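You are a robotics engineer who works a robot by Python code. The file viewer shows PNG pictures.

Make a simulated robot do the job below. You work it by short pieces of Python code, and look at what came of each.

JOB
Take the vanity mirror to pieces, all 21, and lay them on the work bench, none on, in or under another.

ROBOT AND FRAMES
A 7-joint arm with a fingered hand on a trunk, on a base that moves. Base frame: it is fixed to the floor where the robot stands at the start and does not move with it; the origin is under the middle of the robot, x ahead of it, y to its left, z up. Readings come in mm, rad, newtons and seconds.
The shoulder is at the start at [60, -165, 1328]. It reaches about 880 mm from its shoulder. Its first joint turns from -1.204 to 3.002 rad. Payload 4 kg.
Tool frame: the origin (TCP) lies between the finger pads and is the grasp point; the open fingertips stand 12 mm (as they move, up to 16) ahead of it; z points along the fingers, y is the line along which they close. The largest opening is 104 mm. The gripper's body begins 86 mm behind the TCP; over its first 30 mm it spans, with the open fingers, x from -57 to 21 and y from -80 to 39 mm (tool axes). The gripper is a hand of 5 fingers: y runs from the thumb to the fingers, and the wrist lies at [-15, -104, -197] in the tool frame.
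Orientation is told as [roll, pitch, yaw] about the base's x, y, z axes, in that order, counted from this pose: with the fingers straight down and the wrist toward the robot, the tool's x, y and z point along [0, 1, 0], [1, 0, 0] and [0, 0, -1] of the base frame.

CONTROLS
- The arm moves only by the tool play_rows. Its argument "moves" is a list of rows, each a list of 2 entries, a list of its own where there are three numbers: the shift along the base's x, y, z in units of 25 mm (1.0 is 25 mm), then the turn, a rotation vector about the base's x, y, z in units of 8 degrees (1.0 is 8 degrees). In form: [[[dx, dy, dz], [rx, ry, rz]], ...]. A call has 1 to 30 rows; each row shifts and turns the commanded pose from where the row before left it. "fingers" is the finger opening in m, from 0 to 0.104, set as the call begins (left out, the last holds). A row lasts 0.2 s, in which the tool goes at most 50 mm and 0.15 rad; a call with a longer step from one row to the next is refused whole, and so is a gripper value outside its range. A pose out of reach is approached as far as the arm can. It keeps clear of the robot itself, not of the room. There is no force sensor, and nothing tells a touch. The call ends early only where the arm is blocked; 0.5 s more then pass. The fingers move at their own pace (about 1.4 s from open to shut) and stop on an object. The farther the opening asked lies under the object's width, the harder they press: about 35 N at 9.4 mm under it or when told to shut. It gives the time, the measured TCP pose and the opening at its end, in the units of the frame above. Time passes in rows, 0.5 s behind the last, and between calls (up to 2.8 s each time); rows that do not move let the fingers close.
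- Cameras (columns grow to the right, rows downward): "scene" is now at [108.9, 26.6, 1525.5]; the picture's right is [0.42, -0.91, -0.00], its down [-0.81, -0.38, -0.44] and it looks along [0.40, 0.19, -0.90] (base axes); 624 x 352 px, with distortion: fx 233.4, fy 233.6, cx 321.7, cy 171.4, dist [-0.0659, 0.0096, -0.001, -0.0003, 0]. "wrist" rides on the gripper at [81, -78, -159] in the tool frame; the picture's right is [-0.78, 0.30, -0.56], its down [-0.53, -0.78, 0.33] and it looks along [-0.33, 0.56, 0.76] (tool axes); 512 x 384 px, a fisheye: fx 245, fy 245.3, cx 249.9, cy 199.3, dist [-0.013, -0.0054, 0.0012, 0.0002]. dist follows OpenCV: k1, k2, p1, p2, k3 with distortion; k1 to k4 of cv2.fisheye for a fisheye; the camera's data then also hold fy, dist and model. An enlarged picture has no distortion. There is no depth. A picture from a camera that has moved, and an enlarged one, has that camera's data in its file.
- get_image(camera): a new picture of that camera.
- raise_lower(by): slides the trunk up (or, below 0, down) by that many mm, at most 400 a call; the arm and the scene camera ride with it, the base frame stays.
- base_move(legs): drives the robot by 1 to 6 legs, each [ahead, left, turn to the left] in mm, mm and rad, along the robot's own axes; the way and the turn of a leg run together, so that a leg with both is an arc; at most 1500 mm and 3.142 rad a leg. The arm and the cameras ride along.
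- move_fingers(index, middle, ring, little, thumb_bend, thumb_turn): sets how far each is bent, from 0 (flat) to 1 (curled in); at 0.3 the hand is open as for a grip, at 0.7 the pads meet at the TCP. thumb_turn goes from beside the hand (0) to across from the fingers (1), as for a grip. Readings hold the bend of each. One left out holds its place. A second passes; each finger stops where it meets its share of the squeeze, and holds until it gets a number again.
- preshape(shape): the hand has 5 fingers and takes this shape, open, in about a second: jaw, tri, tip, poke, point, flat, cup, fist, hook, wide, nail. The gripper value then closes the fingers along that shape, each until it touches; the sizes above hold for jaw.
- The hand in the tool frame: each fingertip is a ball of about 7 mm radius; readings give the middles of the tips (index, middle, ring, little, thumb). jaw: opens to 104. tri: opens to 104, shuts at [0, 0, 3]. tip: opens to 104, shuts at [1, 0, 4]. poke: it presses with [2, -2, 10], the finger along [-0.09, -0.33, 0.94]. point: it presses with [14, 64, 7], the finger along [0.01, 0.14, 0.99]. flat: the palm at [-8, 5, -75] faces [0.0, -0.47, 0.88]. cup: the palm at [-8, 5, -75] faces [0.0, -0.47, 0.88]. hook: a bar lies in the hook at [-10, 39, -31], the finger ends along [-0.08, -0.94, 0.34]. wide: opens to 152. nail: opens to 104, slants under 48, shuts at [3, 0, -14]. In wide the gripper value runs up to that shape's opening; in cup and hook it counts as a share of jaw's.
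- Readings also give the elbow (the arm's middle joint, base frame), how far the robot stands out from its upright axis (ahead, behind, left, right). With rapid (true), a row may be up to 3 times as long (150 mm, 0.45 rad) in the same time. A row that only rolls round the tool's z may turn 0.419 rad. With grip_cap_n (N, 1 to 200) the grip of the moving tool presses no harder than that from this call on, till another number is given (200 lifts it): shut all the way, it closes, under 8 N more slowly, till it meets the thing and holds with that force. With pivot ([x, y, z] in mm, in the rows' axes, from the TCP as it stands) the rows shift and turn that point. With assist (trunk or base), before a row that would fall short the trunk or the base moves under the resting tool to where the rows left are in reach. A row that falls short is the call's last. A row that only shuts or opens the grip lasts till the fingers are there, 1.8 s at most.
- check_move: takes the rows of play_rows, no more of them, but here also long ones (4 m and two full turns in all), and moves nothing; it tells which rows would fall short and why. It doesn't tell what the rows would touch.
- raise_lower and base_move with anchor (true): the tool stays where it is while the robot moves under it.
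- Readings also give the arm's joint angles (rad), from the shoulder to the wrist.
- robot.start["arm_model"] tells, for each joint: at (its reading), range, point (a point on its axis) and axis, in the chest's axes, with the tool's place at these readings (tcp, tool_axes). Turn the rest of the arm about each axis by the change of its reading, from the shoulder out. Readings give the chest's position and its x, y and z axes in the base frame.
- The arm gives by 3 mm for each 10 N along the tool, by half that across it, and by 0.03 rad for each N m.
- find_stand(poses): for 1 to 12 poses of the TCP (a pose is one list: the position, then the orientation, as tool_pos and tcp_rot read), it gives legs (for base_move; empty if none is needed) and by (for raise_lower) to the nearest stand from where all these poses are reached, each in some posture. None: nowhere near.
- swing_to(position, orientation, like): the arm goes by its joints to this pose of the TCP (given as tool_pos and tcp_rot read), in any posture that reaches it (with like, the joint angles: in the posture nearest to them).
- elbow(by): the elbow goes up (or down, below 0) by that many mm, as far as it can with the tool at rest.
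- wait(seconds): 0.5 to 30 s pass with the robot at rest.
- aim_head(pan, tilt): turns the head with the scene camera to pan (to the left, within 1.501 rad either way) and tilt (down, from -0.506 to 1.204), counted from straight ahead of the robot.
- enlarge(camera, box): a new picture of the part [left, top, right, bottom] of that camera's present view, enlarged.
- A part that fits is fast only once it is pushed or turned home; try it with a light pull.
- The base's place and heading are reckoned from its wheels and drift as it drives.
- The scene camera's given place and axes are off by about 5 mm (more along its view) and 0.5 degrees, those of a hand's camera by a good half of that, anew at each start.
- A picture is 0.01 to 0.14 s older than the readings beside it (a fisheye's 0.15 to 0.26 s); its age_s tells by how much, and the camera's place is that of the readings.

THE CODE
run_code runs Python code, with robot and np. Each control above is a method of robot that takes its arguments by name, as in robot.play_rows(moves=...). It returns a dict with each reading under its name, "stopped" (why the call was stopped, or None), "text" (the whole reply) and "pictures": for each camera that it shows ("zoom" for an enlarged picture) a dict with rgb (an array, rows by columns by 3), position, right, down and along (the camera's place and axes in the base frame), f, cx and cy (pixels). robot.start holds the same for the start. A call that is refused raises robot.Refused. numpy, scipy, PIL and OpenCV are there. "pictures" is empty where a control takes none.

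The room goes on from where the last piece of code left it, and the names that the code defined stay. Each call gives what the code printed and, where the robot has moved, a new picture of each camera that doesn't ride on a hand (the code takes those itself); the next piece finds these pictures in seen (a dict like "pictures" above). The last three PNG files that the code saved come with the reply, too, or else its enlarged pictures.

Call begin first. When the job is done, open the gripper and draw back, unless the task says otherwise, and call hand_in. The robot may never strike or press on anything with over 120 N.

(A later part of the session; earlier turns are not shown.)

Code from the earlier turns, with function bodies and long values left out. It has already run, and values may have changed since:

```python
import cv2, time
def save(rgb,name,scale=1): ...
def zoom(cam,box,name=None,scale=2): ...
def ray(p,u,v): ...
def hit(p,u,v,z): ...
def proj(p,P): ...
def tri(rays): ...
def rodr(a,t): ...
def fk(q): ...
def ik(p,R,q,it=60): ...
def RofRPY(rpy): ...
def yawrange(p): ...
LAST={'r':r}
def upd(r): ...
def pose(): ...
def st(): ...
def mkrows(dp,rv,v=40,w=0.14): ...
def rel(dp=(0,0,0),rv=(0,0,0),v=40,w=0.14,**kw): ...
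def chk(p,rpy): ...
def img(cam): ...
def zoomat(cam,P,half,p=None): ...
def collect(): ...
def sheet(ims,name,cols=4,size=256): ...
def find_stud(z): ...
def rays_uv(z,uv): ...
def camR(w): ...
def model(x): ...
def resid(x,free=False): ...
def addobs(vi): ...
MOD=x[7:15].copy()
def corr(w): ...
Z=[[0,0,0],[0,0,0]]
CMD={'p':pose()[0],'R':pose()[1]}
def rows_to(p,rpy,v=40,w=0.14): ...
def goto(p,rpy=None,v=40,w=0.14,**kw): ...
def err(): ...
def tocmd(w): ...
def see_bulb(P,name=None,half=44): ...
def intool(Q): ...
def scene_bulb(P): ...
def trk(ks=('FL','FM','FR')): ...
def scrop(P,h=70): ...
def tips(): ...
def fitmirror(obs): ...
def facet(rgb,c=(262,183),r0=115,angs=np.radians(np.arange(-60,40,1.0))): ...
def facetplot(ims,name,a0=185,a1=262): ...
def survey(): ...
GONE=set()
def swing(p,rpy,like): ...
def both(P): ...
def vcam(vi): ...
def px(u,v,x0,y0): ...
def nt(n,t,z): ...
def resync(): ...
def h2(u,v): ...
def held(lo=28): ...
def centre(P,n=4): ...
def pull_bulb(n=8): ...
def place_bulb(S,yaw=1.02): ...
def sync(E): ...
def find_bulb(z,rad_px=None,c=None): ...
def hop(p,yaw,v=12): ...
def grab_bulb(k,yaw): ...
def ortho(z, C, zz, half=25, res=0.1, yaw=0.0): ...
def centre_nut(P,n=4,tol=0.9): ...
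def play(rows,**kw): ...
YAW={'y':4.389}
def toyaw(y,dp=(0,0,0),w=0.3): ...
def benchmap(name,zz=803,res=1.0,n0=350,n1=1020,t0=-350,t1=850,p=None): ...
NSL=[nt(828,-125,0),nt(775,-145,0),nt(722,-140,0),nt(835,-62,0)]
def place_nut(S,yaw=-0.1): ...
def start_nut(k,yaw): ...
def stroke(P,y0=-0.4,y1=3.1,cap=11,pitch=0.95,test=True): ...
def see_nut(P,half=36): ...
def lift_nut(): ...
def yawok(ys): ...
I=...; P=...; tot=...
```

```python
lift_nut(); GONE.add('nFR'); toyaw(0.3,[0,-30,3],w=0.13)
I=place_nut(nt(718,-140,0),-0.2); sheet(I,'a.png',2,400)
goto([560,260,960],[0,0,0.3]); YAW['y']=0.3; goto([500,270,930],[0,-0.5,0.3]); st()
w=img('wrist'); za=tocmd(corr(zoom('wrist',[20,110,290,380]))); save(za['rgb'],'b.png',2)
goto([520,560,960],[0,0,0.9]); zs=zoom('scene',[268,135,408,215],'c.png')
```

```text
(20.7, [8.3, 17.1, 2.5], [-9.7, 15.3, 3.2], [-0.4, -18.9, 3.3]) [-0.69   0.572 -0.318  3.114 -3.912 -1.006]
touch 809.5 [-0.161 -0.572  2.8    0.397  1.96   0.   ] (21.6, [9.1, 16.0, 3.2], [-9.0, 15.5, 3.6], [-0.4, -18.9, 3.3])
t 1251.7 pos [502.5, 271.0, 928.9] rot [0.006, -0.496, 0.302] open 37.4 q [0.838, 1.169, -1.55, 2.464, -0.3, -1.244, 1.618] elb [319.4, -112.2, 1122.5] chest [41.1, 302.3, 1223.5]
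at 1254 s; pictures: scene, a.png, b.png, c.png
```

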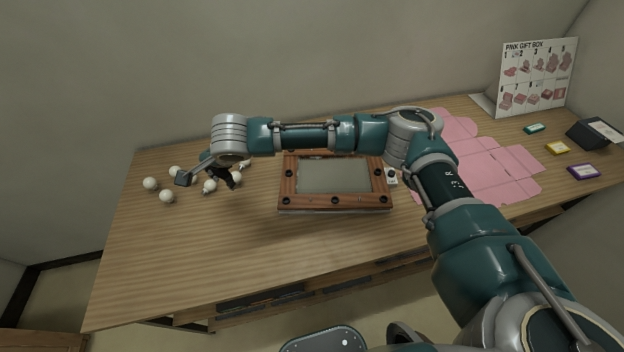

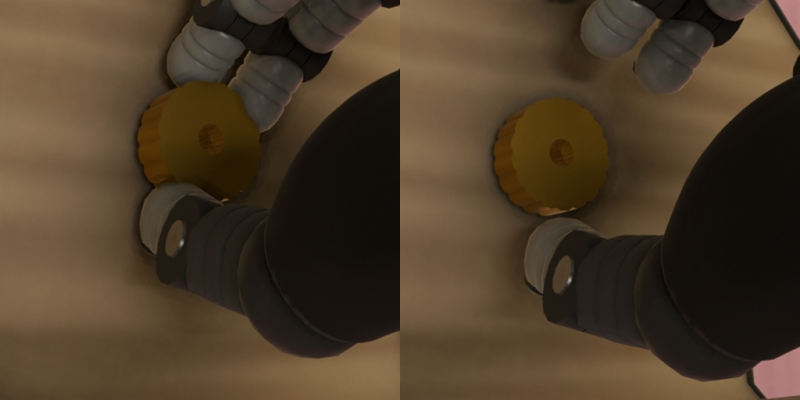

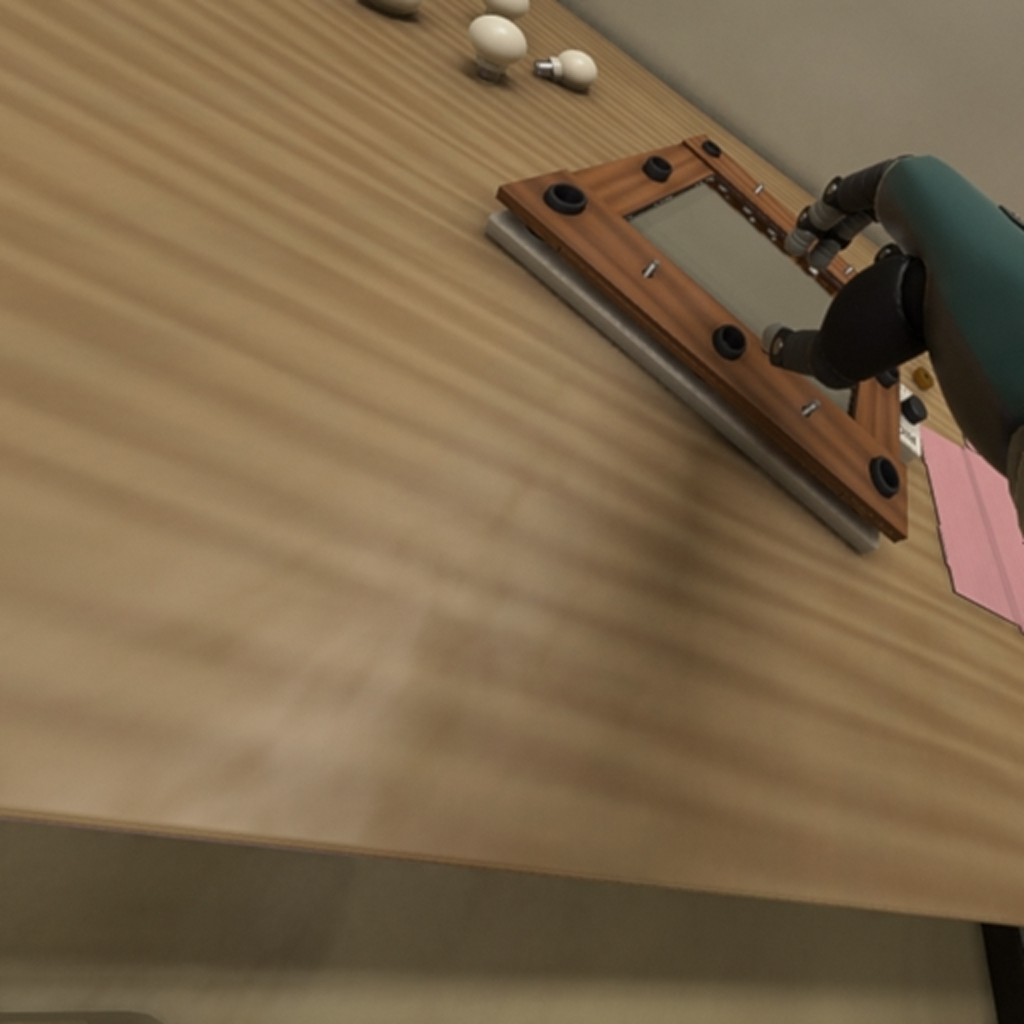

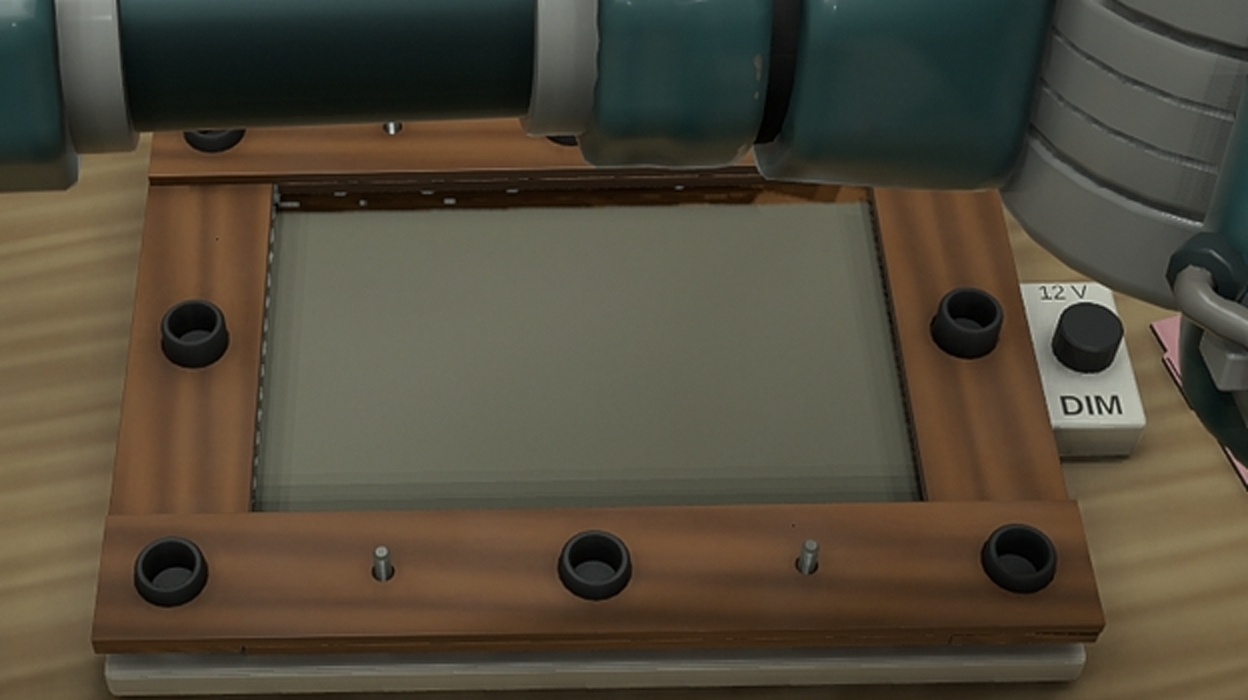

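```python
upd(robot.preshape(shape='jaw'))
MOD[:3]=[631.5,269,-0.02]; M=model(MOD)
def topview(C,zz,half,name=None,res=0.25,yaw=0.0,boxhalf=None,grid=10):
    w=img('wrist'); uv=proj(w,[[C[0]+a*half,C[1]+b*half,zz] for a in(-1,0,1) for b in(-1,0,1)]); lo=np.maximum(uv.min(0),0); hi=np.minimum(uv.max(0),[512,384])
    c=(lo+hi)/2; h=min(max((hi-lo).max()/2,32),190); c=np.clip(c,h,[512-h,384-h])
    z=tocmd(corr(zoom('wrist',[float(c[0]-h),float(c[1]-h),float(c[0]+h),float(c[1]+h)]))); o=ortho(z,C,zz,half,res,yaw); n=o.shape[0]
    if grid:
        for g in range(-int(half//grid)*grid,int(half)+1,grid):
            p=int(round(n/2-g/res)); L=14 if g%50 else 28
            cv2.line(o,(p,0),(p,L),(0,255,255),1); cv2.line(o,(0,p),(L,p),(0,255,255),1); cv2.line(o,(p,n-L),(p,n),(0,255,255),1); cv2.line(o,(n-L,p),(n,p),(0,255,255),1)
        cv2.drawMarker(o,(n//2,n//2),(0,255,0),cv2.MARKER_CROSS,30,1)
    if name: save(o,name)
    LAST['z']=z; return o
P=np.r_[M['NM'][:2],844]; E=[]
goto(P+[0,0,90],[0,0,-0.02],fingers=0.07); E.append(err()); goto(P+[0,0,50]); E.append(err()); goto(P+[0,0,25]); E.append(err()); sync(E); goto(P+[0,0,25],[0,0,-0.02]); YAW['y']=-0.02
topview(P,844,90,'a.png',0.2,-0.02); print(P,err()); st()
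```

```text
[527.534 271.08  844.   ] [-0.334  0.62  -2.    -0.902  5.019  1.002]
t 1260.2 pos [527.2, 271.7, 867.0] rot [-0.001, 0.005, -0.019] open 70.6 q [1.052, 0.948, -1.529, 2.18, 0.454, -1.435, 1.606] elb [380.2, -54.1, 1118.8] chest [41.8, 301.9, 1222.5]
at 1260 s; pictures: scene, a.png
```

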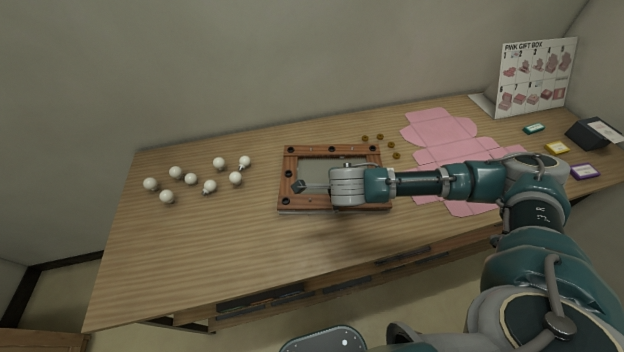

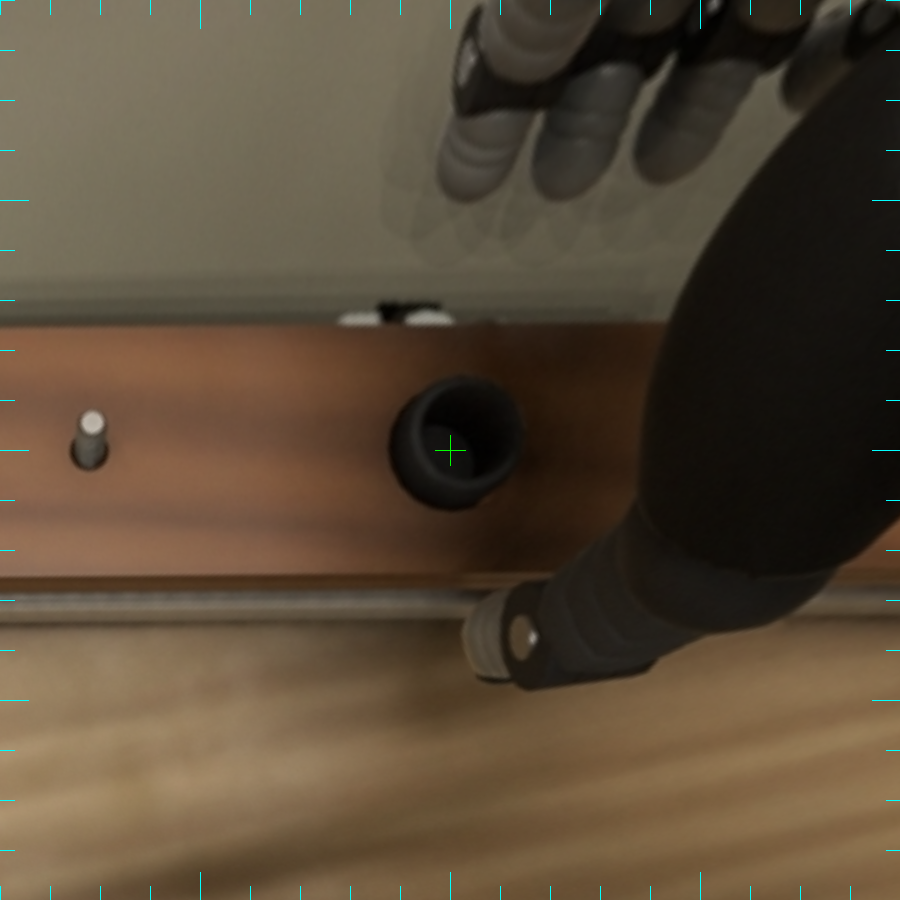

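```python
def ftips(): 
    f=LAST['r']['fingertips']; return LAST['r']['opening'],f[0],f[1],f[2],f[4]
play([Z],fingers=0.064); goto(P+[0,2,8],v=6); E=[err()]; goto(P+[0,2,2],v=3); E.append(err()); b=np.mean(E,0)[2]; print(b)
for i in range(4):
    rel([0,0,-1.3]); e=err(); print(CMD['p'][2],e)
    if e[2]-b>1.8: break
zc=CMD['p'][2]+max(e[2]-b,0); goto([P[0],P[1]+2,zc+0.8]); print(zc)
I=[zoom('wrist',[150,160,330,340])['rgb']]
play([Z]*5,fingers=0.044,grip_cap_n=15); print(ftips(),err()); I.append(zoom('wrist',[150,160,330,340])['rgb'])
for i in range(2):
    rel([0,0,3],v=1.5); print(ftips(),err()); I.append(zoom('wrist',[150,160,330,340])['rgb'])
sheet(I,'a.png',2,512); zoom('scene',[268,160,408,230],'b.png');
```

```text
-1.150000000000091
844.7000000000002 [-0.034  0.22  -0.7   -0.902  5.019  1.002]
843.4000000000002 [-0.734  0.22  -1.    -0.902  5.019  1.002]
842.1000000000003 [-0.434  0.42  -0.    -2.     0.039  1.   ]
840.8000000000003 [ 0.466 -0.38   1.2   -2.061 -2.958 -1.003]
843.1500000000001
(45.7, [5.3, 29.7, 4.4], [-11.1, 30.6, 4.3], [-27.0, 29.8, 0.0], [0.5, -31.1, 2.8]) [-0.634 -0.68  -1.45  -2.999  0.057  2.   ]
(44.9, [5.3, 29.7, 4.4], [-11.1, 30.6, 4.3], [-27.0, 29.8, 0.0], [0.5, -31.1, 2.8]) [ 0.266 -0.68  -1.05  -1.     0.019  2.   ]
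(45.6, [5.3, 29.7, 4.4], [-11.1, 30.6, 4.3], [-27.2, 29.7, 0.4], [0.5, -31.1, 2.8]) [-0.834 -0.08  -1.95  -2.999  0.057  2.   ]
at 1270 s; pictures: scene, a.png, b.png
```

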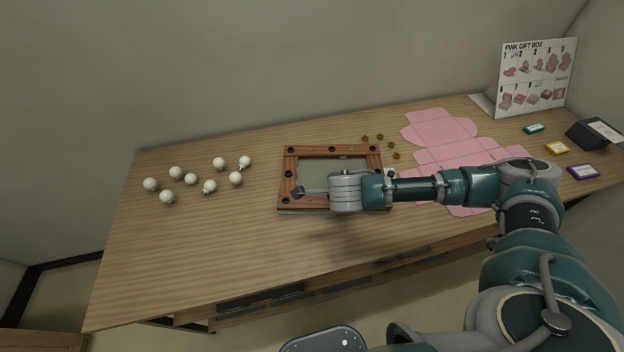

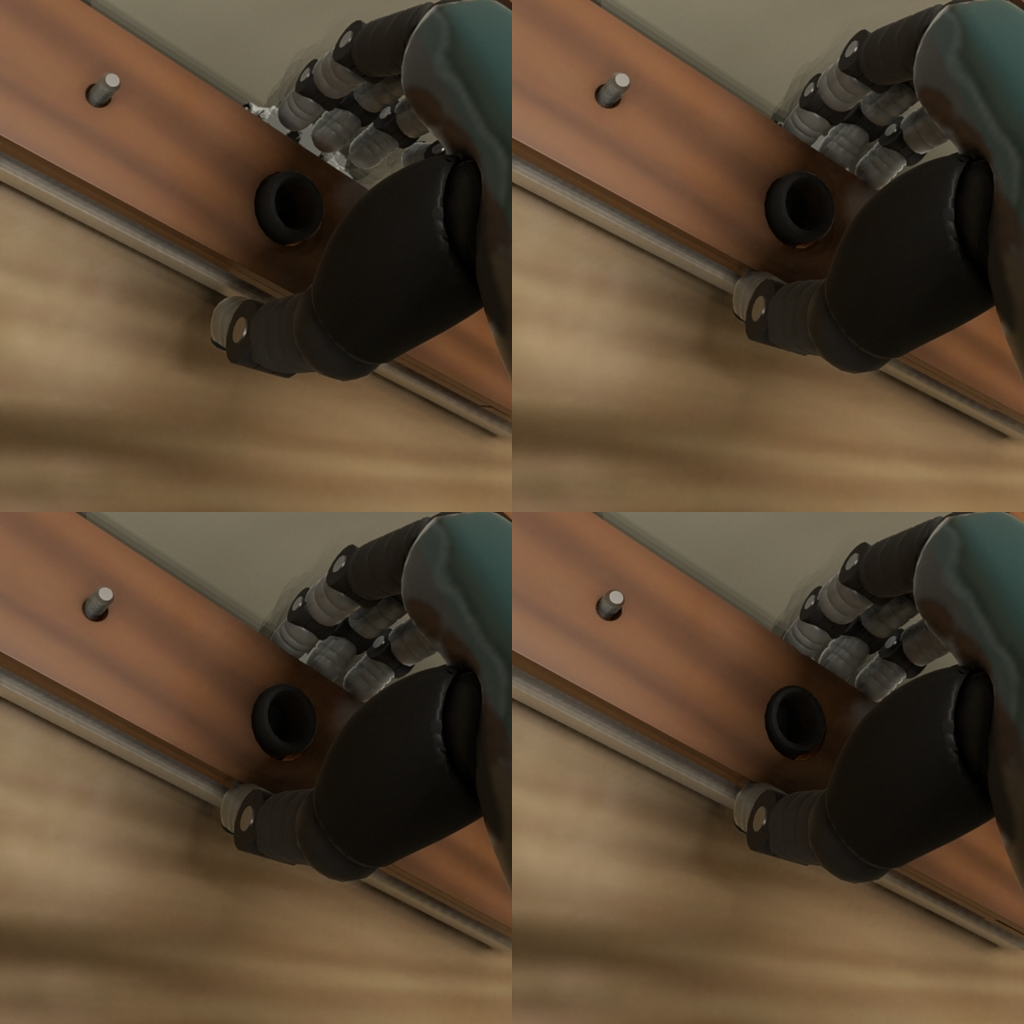

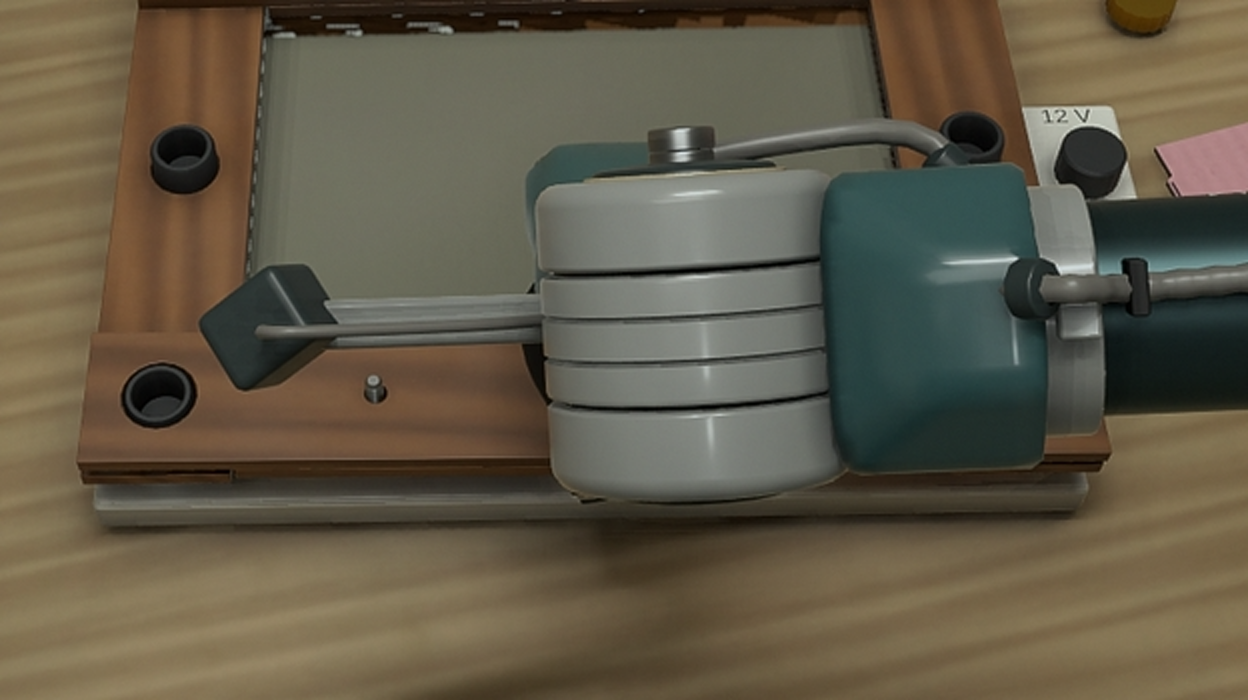

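```python
play([Z]*2,fingers=0.040,grip_cap_n=15); print(ftips()); I=[]
for i in range(6):
    rel([0,0,5],v=2); e=err(); print(ftips()[0],e); I.append(zoom('wrist',[110,120,370,380])['rgb'])
    if e[2]<-4 or ftips()[0]<42: break
sheet(I,'a.png',3,450); zoom('scene',[268,160,408,230],'b.png');
```

```text
(44.2, [5.3, 29.6, 3.8], [-10.4, 30.0, 4.5], [-28.2, 30.1, -0.4], [0.4, -30.4, 3.1])
44.2 [ 0.166  0.52  -1.95  -0.98   1.019  1.   ]
44.2 [ 1.066  0.32  -0.65  -2.999  0.058  1.   ]
43.2 [ 0.266 -1.08  -0.75  -2.999  0.058  1.   ]
43.2 [-0.134 -1.38  -0.25  -3.999  0.082 -1.   ]
43.0 [-0.334 -2.08  -0.45  -2.999  0.061 -1.   ]
42.9 [ 0.166 -0.88  -0.05  -2.999  0.061 -1.   ]
at 1276 s; pictures: scene, a.png, b.png
```

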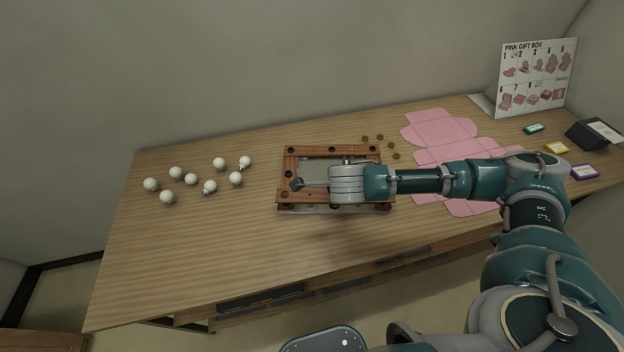

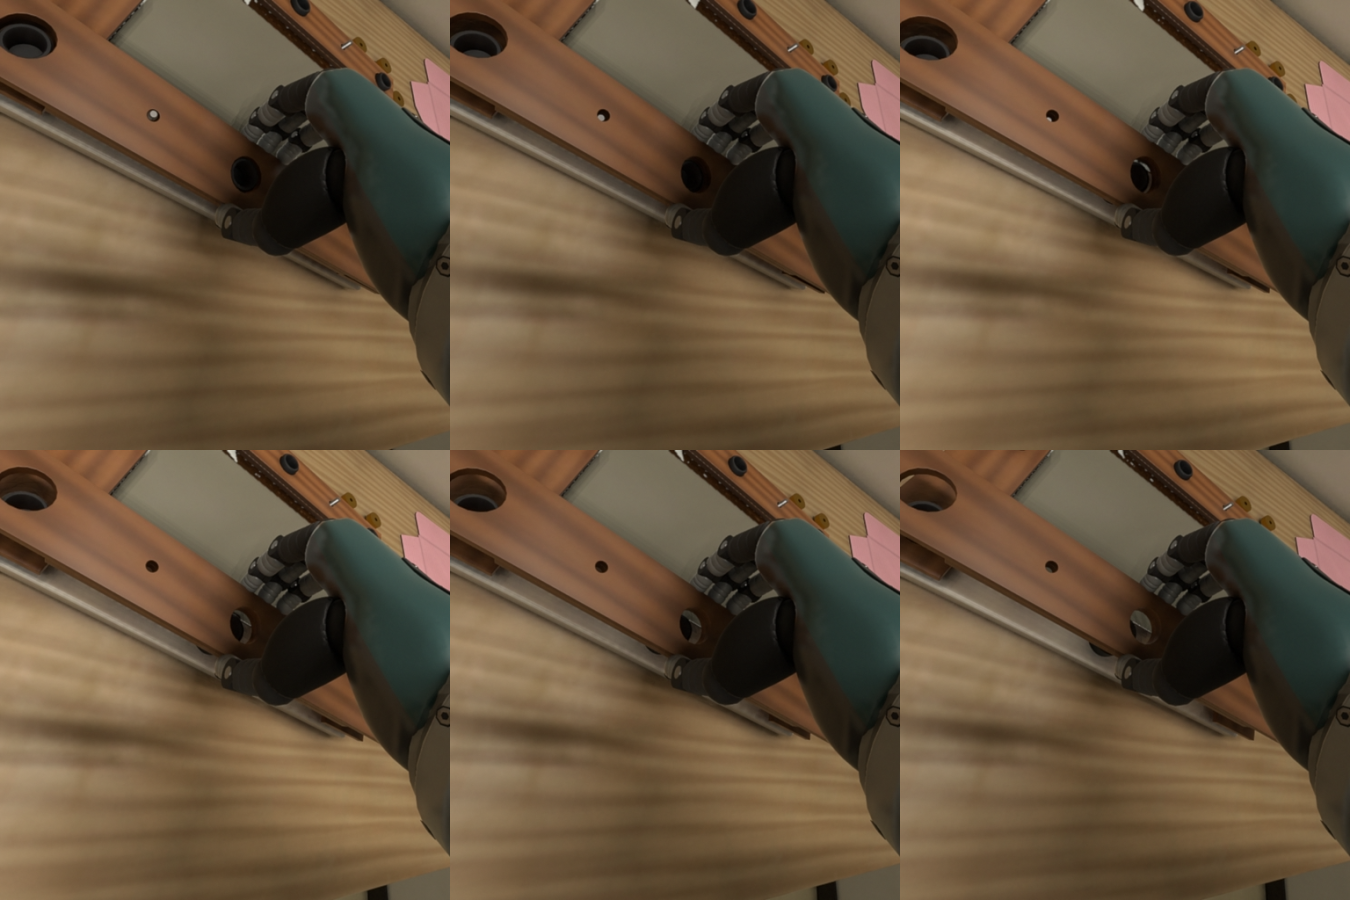

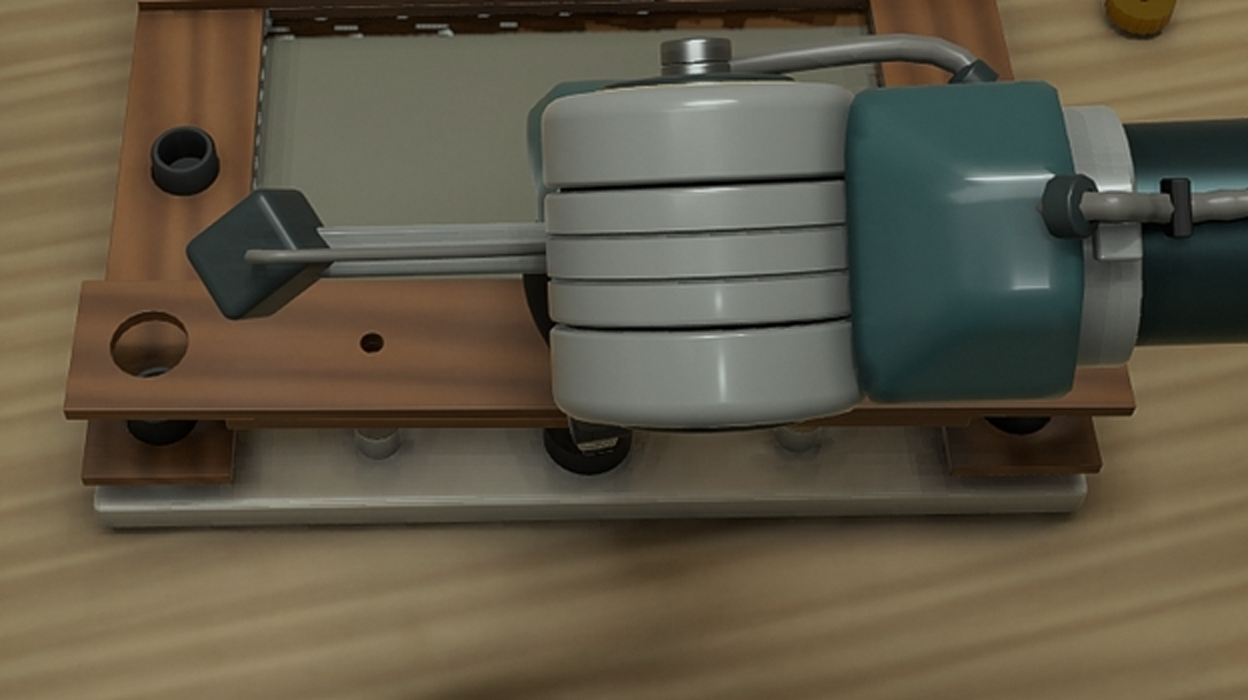

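```python
def place_flat(S,yaw,zexp,openw,lo=41,via=None):
    rel([0,0,12],v=4); assert ftips()[0]>lo
    if via is not None: goto(via,[0,0,yaw],v=16,w=0.05); assert ftips()[0]>lo
    goto(np.r_[S[:2],CMD['p'][2]],[0,0,yaw],v=16,w=0.05); YAW['y']=yaw; print(ftips(),LAST['r']['elbow']); assert ftips()[0]>lo
    E=[err()]; goto(np.r_[S[:2],zexp+30],v=10); E.append(err()); goto(np.r_[S[:2],zexp+12],v=6); E.append(err()); sync(E); goto(np.r_[S[:2],zexp+5],[0,0,yaw],v=4)
    for i in range(8):
        rel([0,0,-1.5]); e=err()
        if e[2]>2.2 and CMD['p'][2]<zexp+1.5: break
    print('touch',CMD['p'][2],e,ftips()); a=zoom('wrist',[110,120,370,380])['rgb']; rel([0,0,max(e[2],0)+0.3]); play([Z]*4,fingers=openw); rel([0,0,25],v=6); b=zoom('wrist',[110,120,370,380])['rgb']; goto(np.r_[S[:2],915],None,v=25); return [a,b]
S=nt(645,560,0); print(chk(S+[0,0,812],[0,0,0.236]).split('\n')[0])
I=place_flat(S,0.236,813.5,0.062); sheet(I,'a.png',2,450)
goto([600,330,960],[0,0,0.0]); goto([560,260,930],[0,-0.3,0.0]); w=img('wrist'); save(zoom('wrist',[60,130,310,380])['rgb'],'b.png',2)
```

```text
every row is in reach
(43.3, [6.5, 28.5, 4.3], [-10.4, 30.0, 4.5], [-26.5, 30.1, 0.8], [-0.7, -30.1, 2.6]) [400.8, 335.8, 1105.2]
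touch 809.5 [-1.439 -2.221  2.3   -1.475 -2.414  1.998] (43.9, [5.1, 29.4, 4.1], [-11.0, 29.6, 2.9], [-26.6, 29.1, 0.1], [0.1, -30.4, 2.9])
at 1299 s; pictures: scene, a.png, b.png
```

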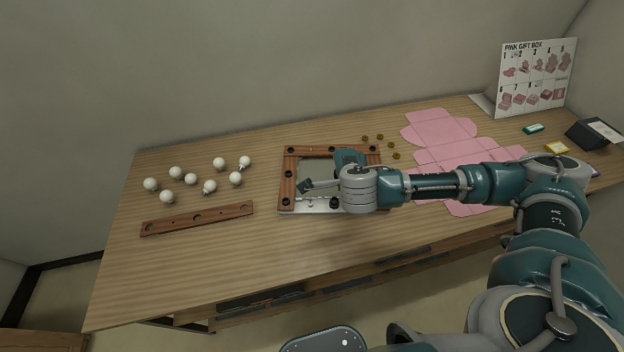

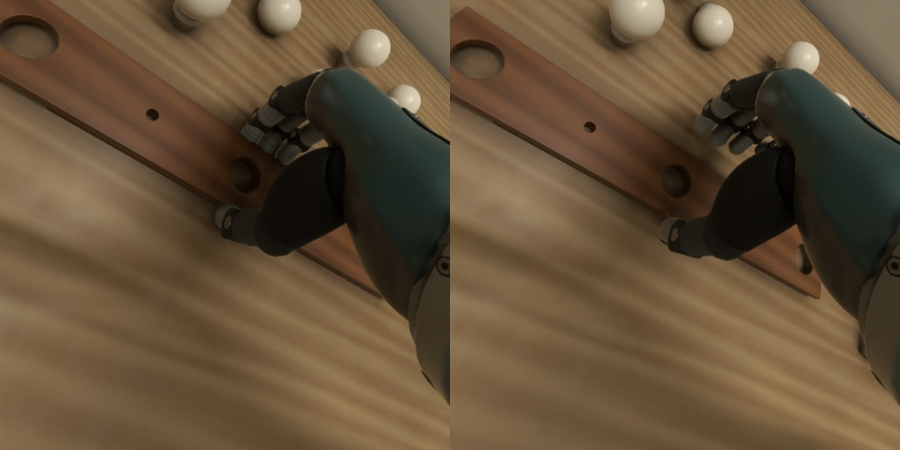

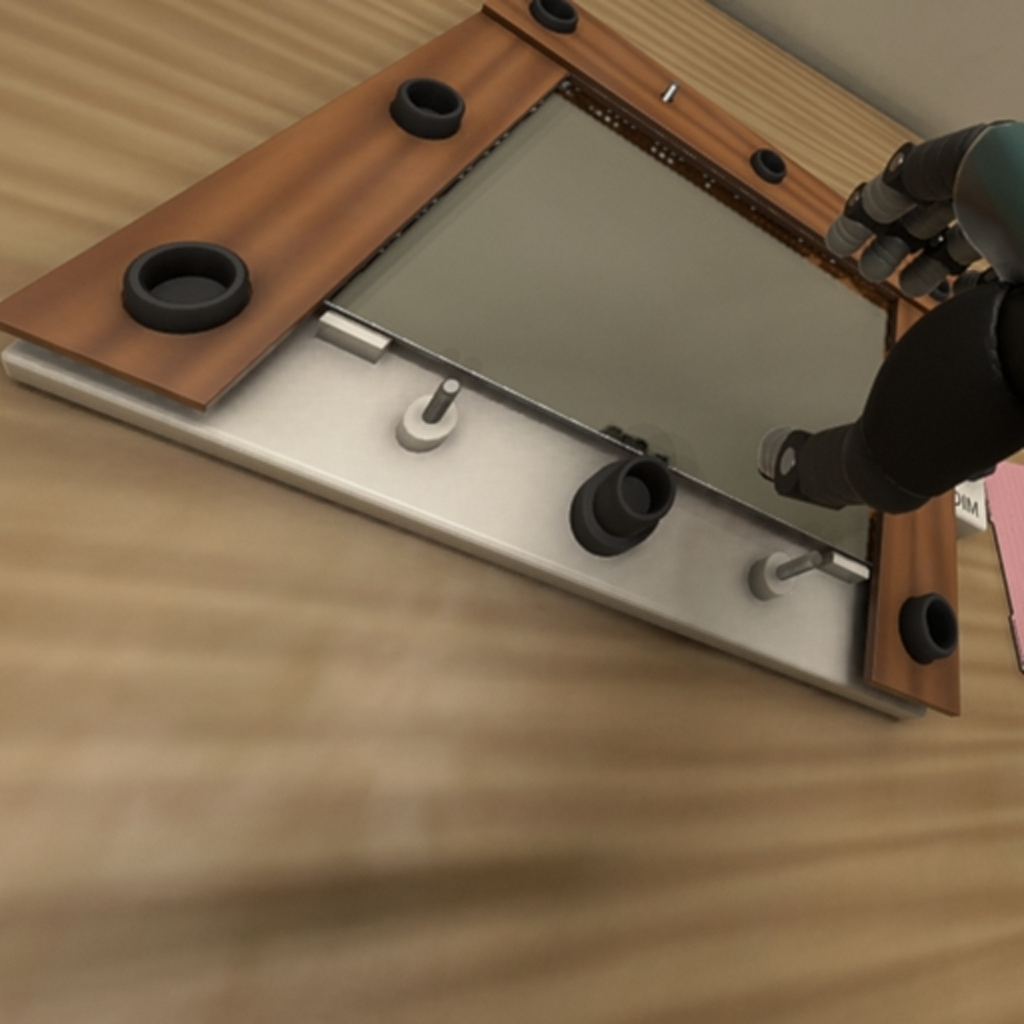

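```python
P=np.r_[M['FM'][:2],844]; E=[]
goto(P+[0,0,90],[0,0,-0.02],fingers=0.066); E.append(err()); goto(P+[0,0,50]); E.append(err()); goto(P+[0,0,25]); E.append(err()); sync(E); goto(P+[0,0,25],[0,0,-0.02]); YAW['y']=-0.02
topview(P,844,90,'a.png',0.2,-0.02); print(P,err()); st()
for xy,yaw in [((830,345),0.05),((822,345),0.0),((825,345),0.236)]: print(xy,chk([*xy,812],[0,0,yaw]).split('\n')[0], chk([*xy,895],[0,0,yaw]).split('\n')[0])
```

```text
[735.466 266.92  844.   ] [-0.366  0.08  -0.9    2.999 -0.057  2.   ]
t 1302.6 pos [735.1, 267.0, 868.1] rot [0.003, 0.0, -0.018] open 65.7 q [1.19, 0.733, -1.447, 1.436, 0.71, -1.079, 1.166] elb [426.7, 12.8, 1125.9] chest [44.0, 303.5, 1223.0]
(830, 345) every row is in reach every row is in reach
(822, 345) every row is in reach every row is in reach
(825, 345) every row is in reach every row is in reach
at 1303 s; pictures: scene, a.png
```

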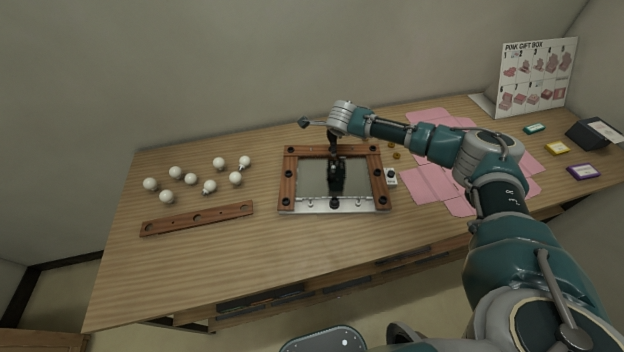

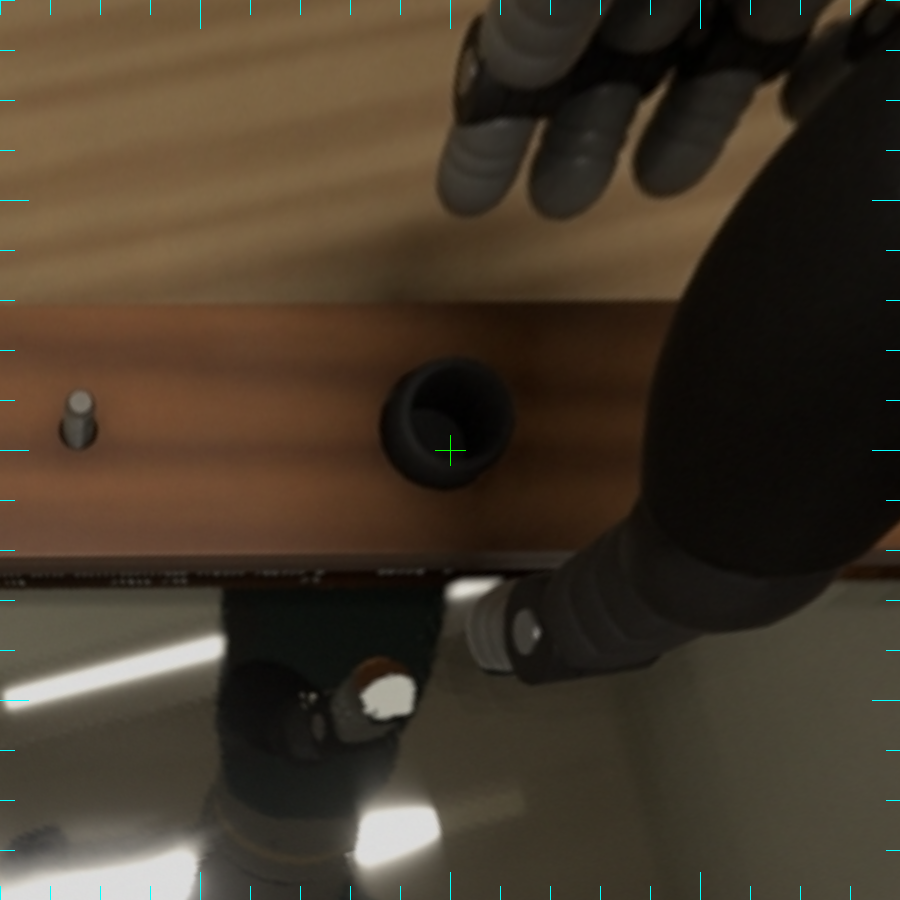

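```python
def grip_rail(P,yaw,ztouch,closew=0.041,openw=0.064,n=6):
    play([Z],fingers=openw); goto(np.r_[P[:2],ztouch+10],[0,0,yaw],v=6); E=[err()]; goto(np.r_[P[:2],ztouch+3.5],v=3); E.append(err()); b=np.mean(E,0)[2]
    for i in range(5):
        rel([0,0,-1.3]); e=err(); print(CMD['p'][2],e)
        if e[2]-b>1.8: break
    zc=CMD['p'][2]+max(e[2]-b,0); goto([P[0],P[1],zc+0.6]); print('zc',zc,b)
    I=[zoom('wrist',[110,120,370,380])['rgb']]
    play([Z]*5,fingers=closew,grip_cap_n=15); print(ftips(),err()); I.append(zoom('wrist',[110,120,370,380])['rgb'])
    for i in range(n):
        rel([0,0,3 if i<2 else 7],v=2); e=err(); print(ftips()[0],e); I.append(zoom('wrist',[110,120,370,380])['rgb'])
        if e[2]-b<-3.5 or ftips()[0]<closew*1000+1: break
    return I
P=np.array([740.0,270.5,844]); I=grip_rail(P,-0.015,842.5); sheet(I,'a.png',4,380); print(chk([835,350,812],[0,0,0.05]).split('\n')[0],chk([835,350,895],[0,0,0.05]).split('\n')[0])
```

```text
844.7000000000002 [-0.6   -0.3    2.1    3.    -0.049 -3.   ]
843.4000000000002 [ 1.2   -0.4   -0.7    3.033  1.95  -3.003]
842.1000000000003 [ 1.8    0.4    1.2    3.    -0.049 -3.   ]
840.8000000000003 [ 2.1    0.6    2.4    3.    -0.049 -3.   ]
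zc 842.8000000000002 0.3999999999999204
(43.3, [5.2, 27.5, 4.1], [-11.4, 28.4, 3.5], [-27.1, 28.1, -0.3], [0.4, -31.2, 2.5]) [ 0.2   -0.4   -1.3    3.029  1.956  0.997]
43.7 [ 0.6   -0.5   -2.     1.029  1.985  0.999]
44.2 [-0.3    0.6   -2.4    1.031  1.984 -1.001]
44.2 [ 0.4   -0.8   -2.5    1.031  1.984 -1.001]
44.2 [ 0.    -2.    -1.2    1.031  1.984 -1.001]
44.2 [ 0.9   -1.4    0.4    1.    -0.014  1.   ]
43.6 [ 2.2   -2.8    0.8    1.    -0.016 -3.   ]
every row is in reach every row is in reach
at 1315 s; pictures: scene, a.png
```

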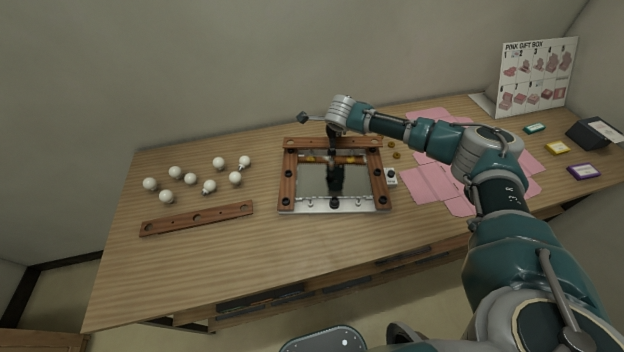

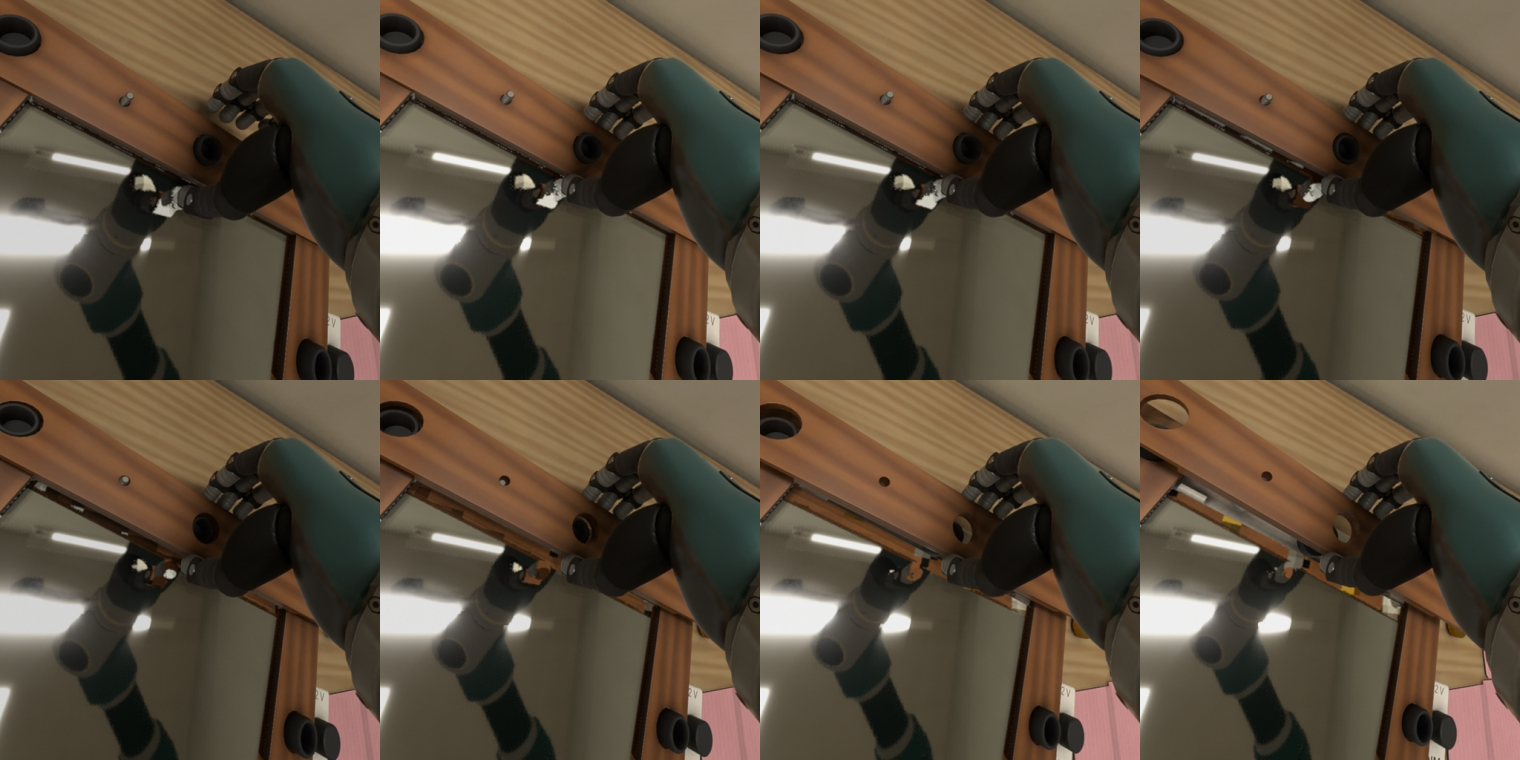

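```python
I=place_flat(np.array([835,352,0.]),0.05,812.5,0.062); sheet(I,'a.png',2,450)
MOD[:3]=[633.5,270,-0.017]; M=model(MOD)
P=np.r_[M['ML'][:2],838]; E=[]; yaw=np.pi/2-0.017
goto(P+[0,0,100],[0,0,yaw],fingers=0.066); E.append(err()); goto(P+[0,0,55]); E.append(err()); goto(P+[0,0,32]); E.append(err()); sync(E); goto(P+[0,0,32],[0,0,yaw]); YAW['y']=yaw
topview(P,838,140,'b.png',0.3,yaw); print(P,err()); st()
```

```text
(43.3, [6.1, 29.1, 4.4], [-10.0, 29.7, 4.2], [-26.5, 30.1, 0.5], [0.1, -30.7, 2.7]) [465.9, 151.1, 1138.9]
touch 810.0 [ 0.9   -0.7    3.2    1.162 -2.941  9.001] (43.5, [5.3, 29.4, 3.7], [-11.8, 30.0, 3.8], [-26.5, 30.1, 0.5], [0.1, -30.7, 2.7])
[635.94  413.508 838.   ] [-0.74   0.792 -0.5    0.966 -2.017  0.203]
t 1336.2 pos [635.2, 414.3, 869.5] rot [-0.002, -0.001, 1.554] open 67.7 q [1.136, 0.557, -1.307, 1.285, 1.646, -0.984, -0.773] elb [441.5, 63.8, 1101.9] chest [42.4, 305.3, 1224.3]
at 1336 s; pictures: scene, a.png, b.png
```

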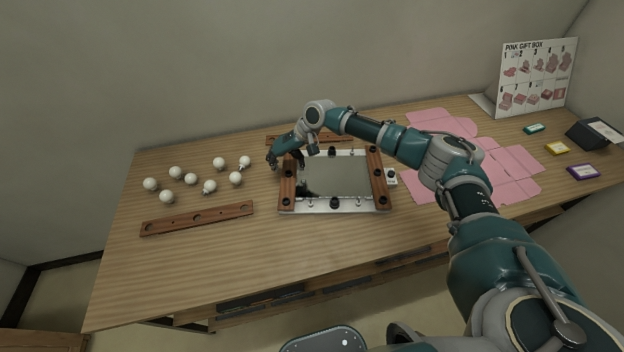

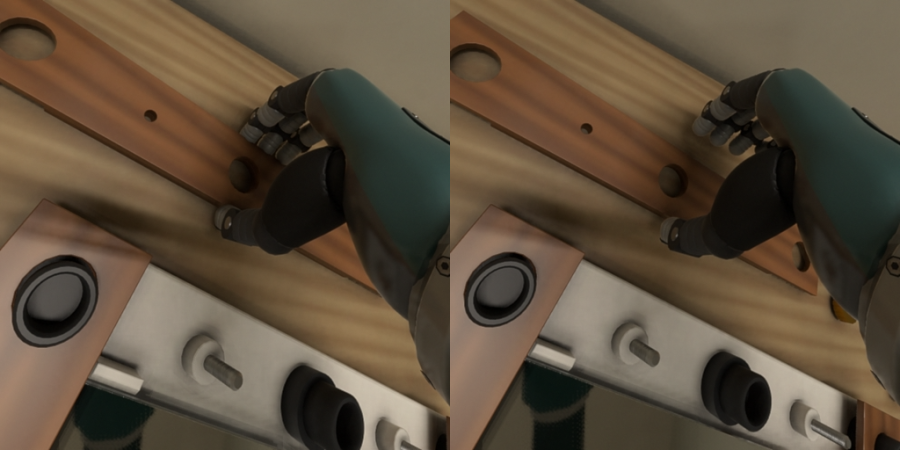

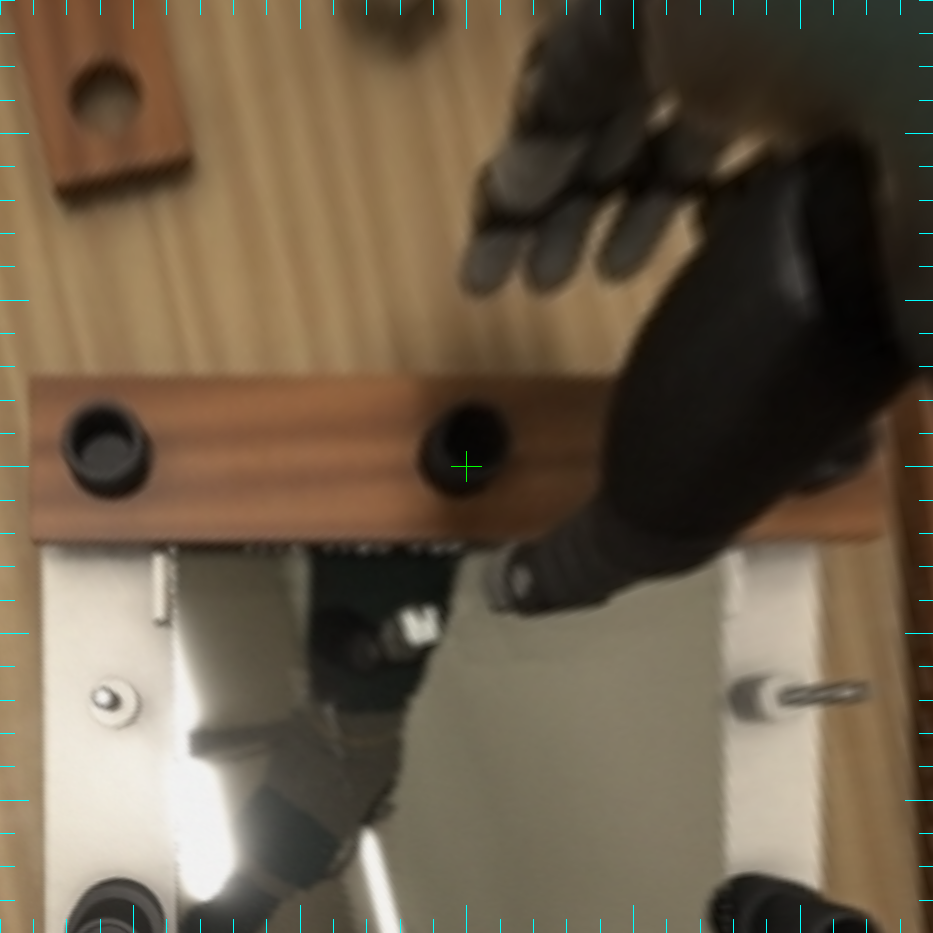

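```python
def grip_thin(P,yaw,ztouch,closew=0.041,openw=0.062,press=0.4):
    play([Z],fingers=openw); goto(np.r_[P[:2],ztouch+10],[0,0,yaw],v=6); E=[err()]; goto(np.r_[P[:2],ztouch+5],v=3); E.append(err()); rel([0,0,-2]); E.append(err()); b=np.mean(E,0)[2]; zs=[]
    for i in range(6):
        rel([0,0,-1.3]); e=err(); print(CMD['p'][2],e)
        if e[2]-b>1.2: zs.append(CMD['p'][2]+e[2]-b)
        if e[2]-b>2.2: break
    zc=np.mean(zs[-2:]); goto([P[0],P[1],zc-press]); print('zc',zc,b)
    I=[zoom('wrist',[150,160,330,340])['rgb']]
    play([Z]*5,fingers=closew,grip_cap_n=14); print(ftips(),err()); I.append(zoom('wrist',[150,160,330,340])['rgb'])
    for i in range(2):
        rel([0,0,3],v=1.5); e=err(); print(ftips(),e); I.append(zoom('wrist',[150,160,330,340])['rgb'])
    return I
P=np.array([631.0,416.2,838]); I=grip_thin(P,yaw,842.0); sheet(I,'a.png',2,512)
```

```text
843.7 [-1.6    1.4   -0.5    0.966 -2.017  0.203]
842.4000000000001 [-0.7    0.4    0.2    0.966 -2.017  0.203]
841.1000000000001 [-1.5    1.4    2.4   -0.034 -2.     0.204]
839.8000000000002 [-0.4    1.8    1.9   -0.034 -2.     0.204]
838.5000000000002 [-0.6    3.     3.3   -1.015 -0.984  3.204]
zc 841.4833333333333 0.2666666666666894
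(44.9, [6.7, 28.5, 3.5], [-10.9, 30.0, 4.9], [-27.0, 26.6, 0.1], [0.4, -30.2, 3.1]) [-0.1    1.1    2.017  3.938 -4.061  3.196]
(41.7, [6.7, 28.5, 3.5], [-11.3, 29.5, 4.0], [-27.0, 26.6, 0.1], [0.4, -30.2, 3.1]) [-0.6    0.6    0.317  1.954 -3.03   3.201]
(37.1, [7.5, 23.0, 3.9], [-10.1, 26.5, 3.7], [-27.0, 26.6, 0.1], [0.2, -24.4, 2.4]) [-0.7    2.6    0.817  1.954 -3.03   3.201]
at 1347 s; pictures: scene, a.png
```

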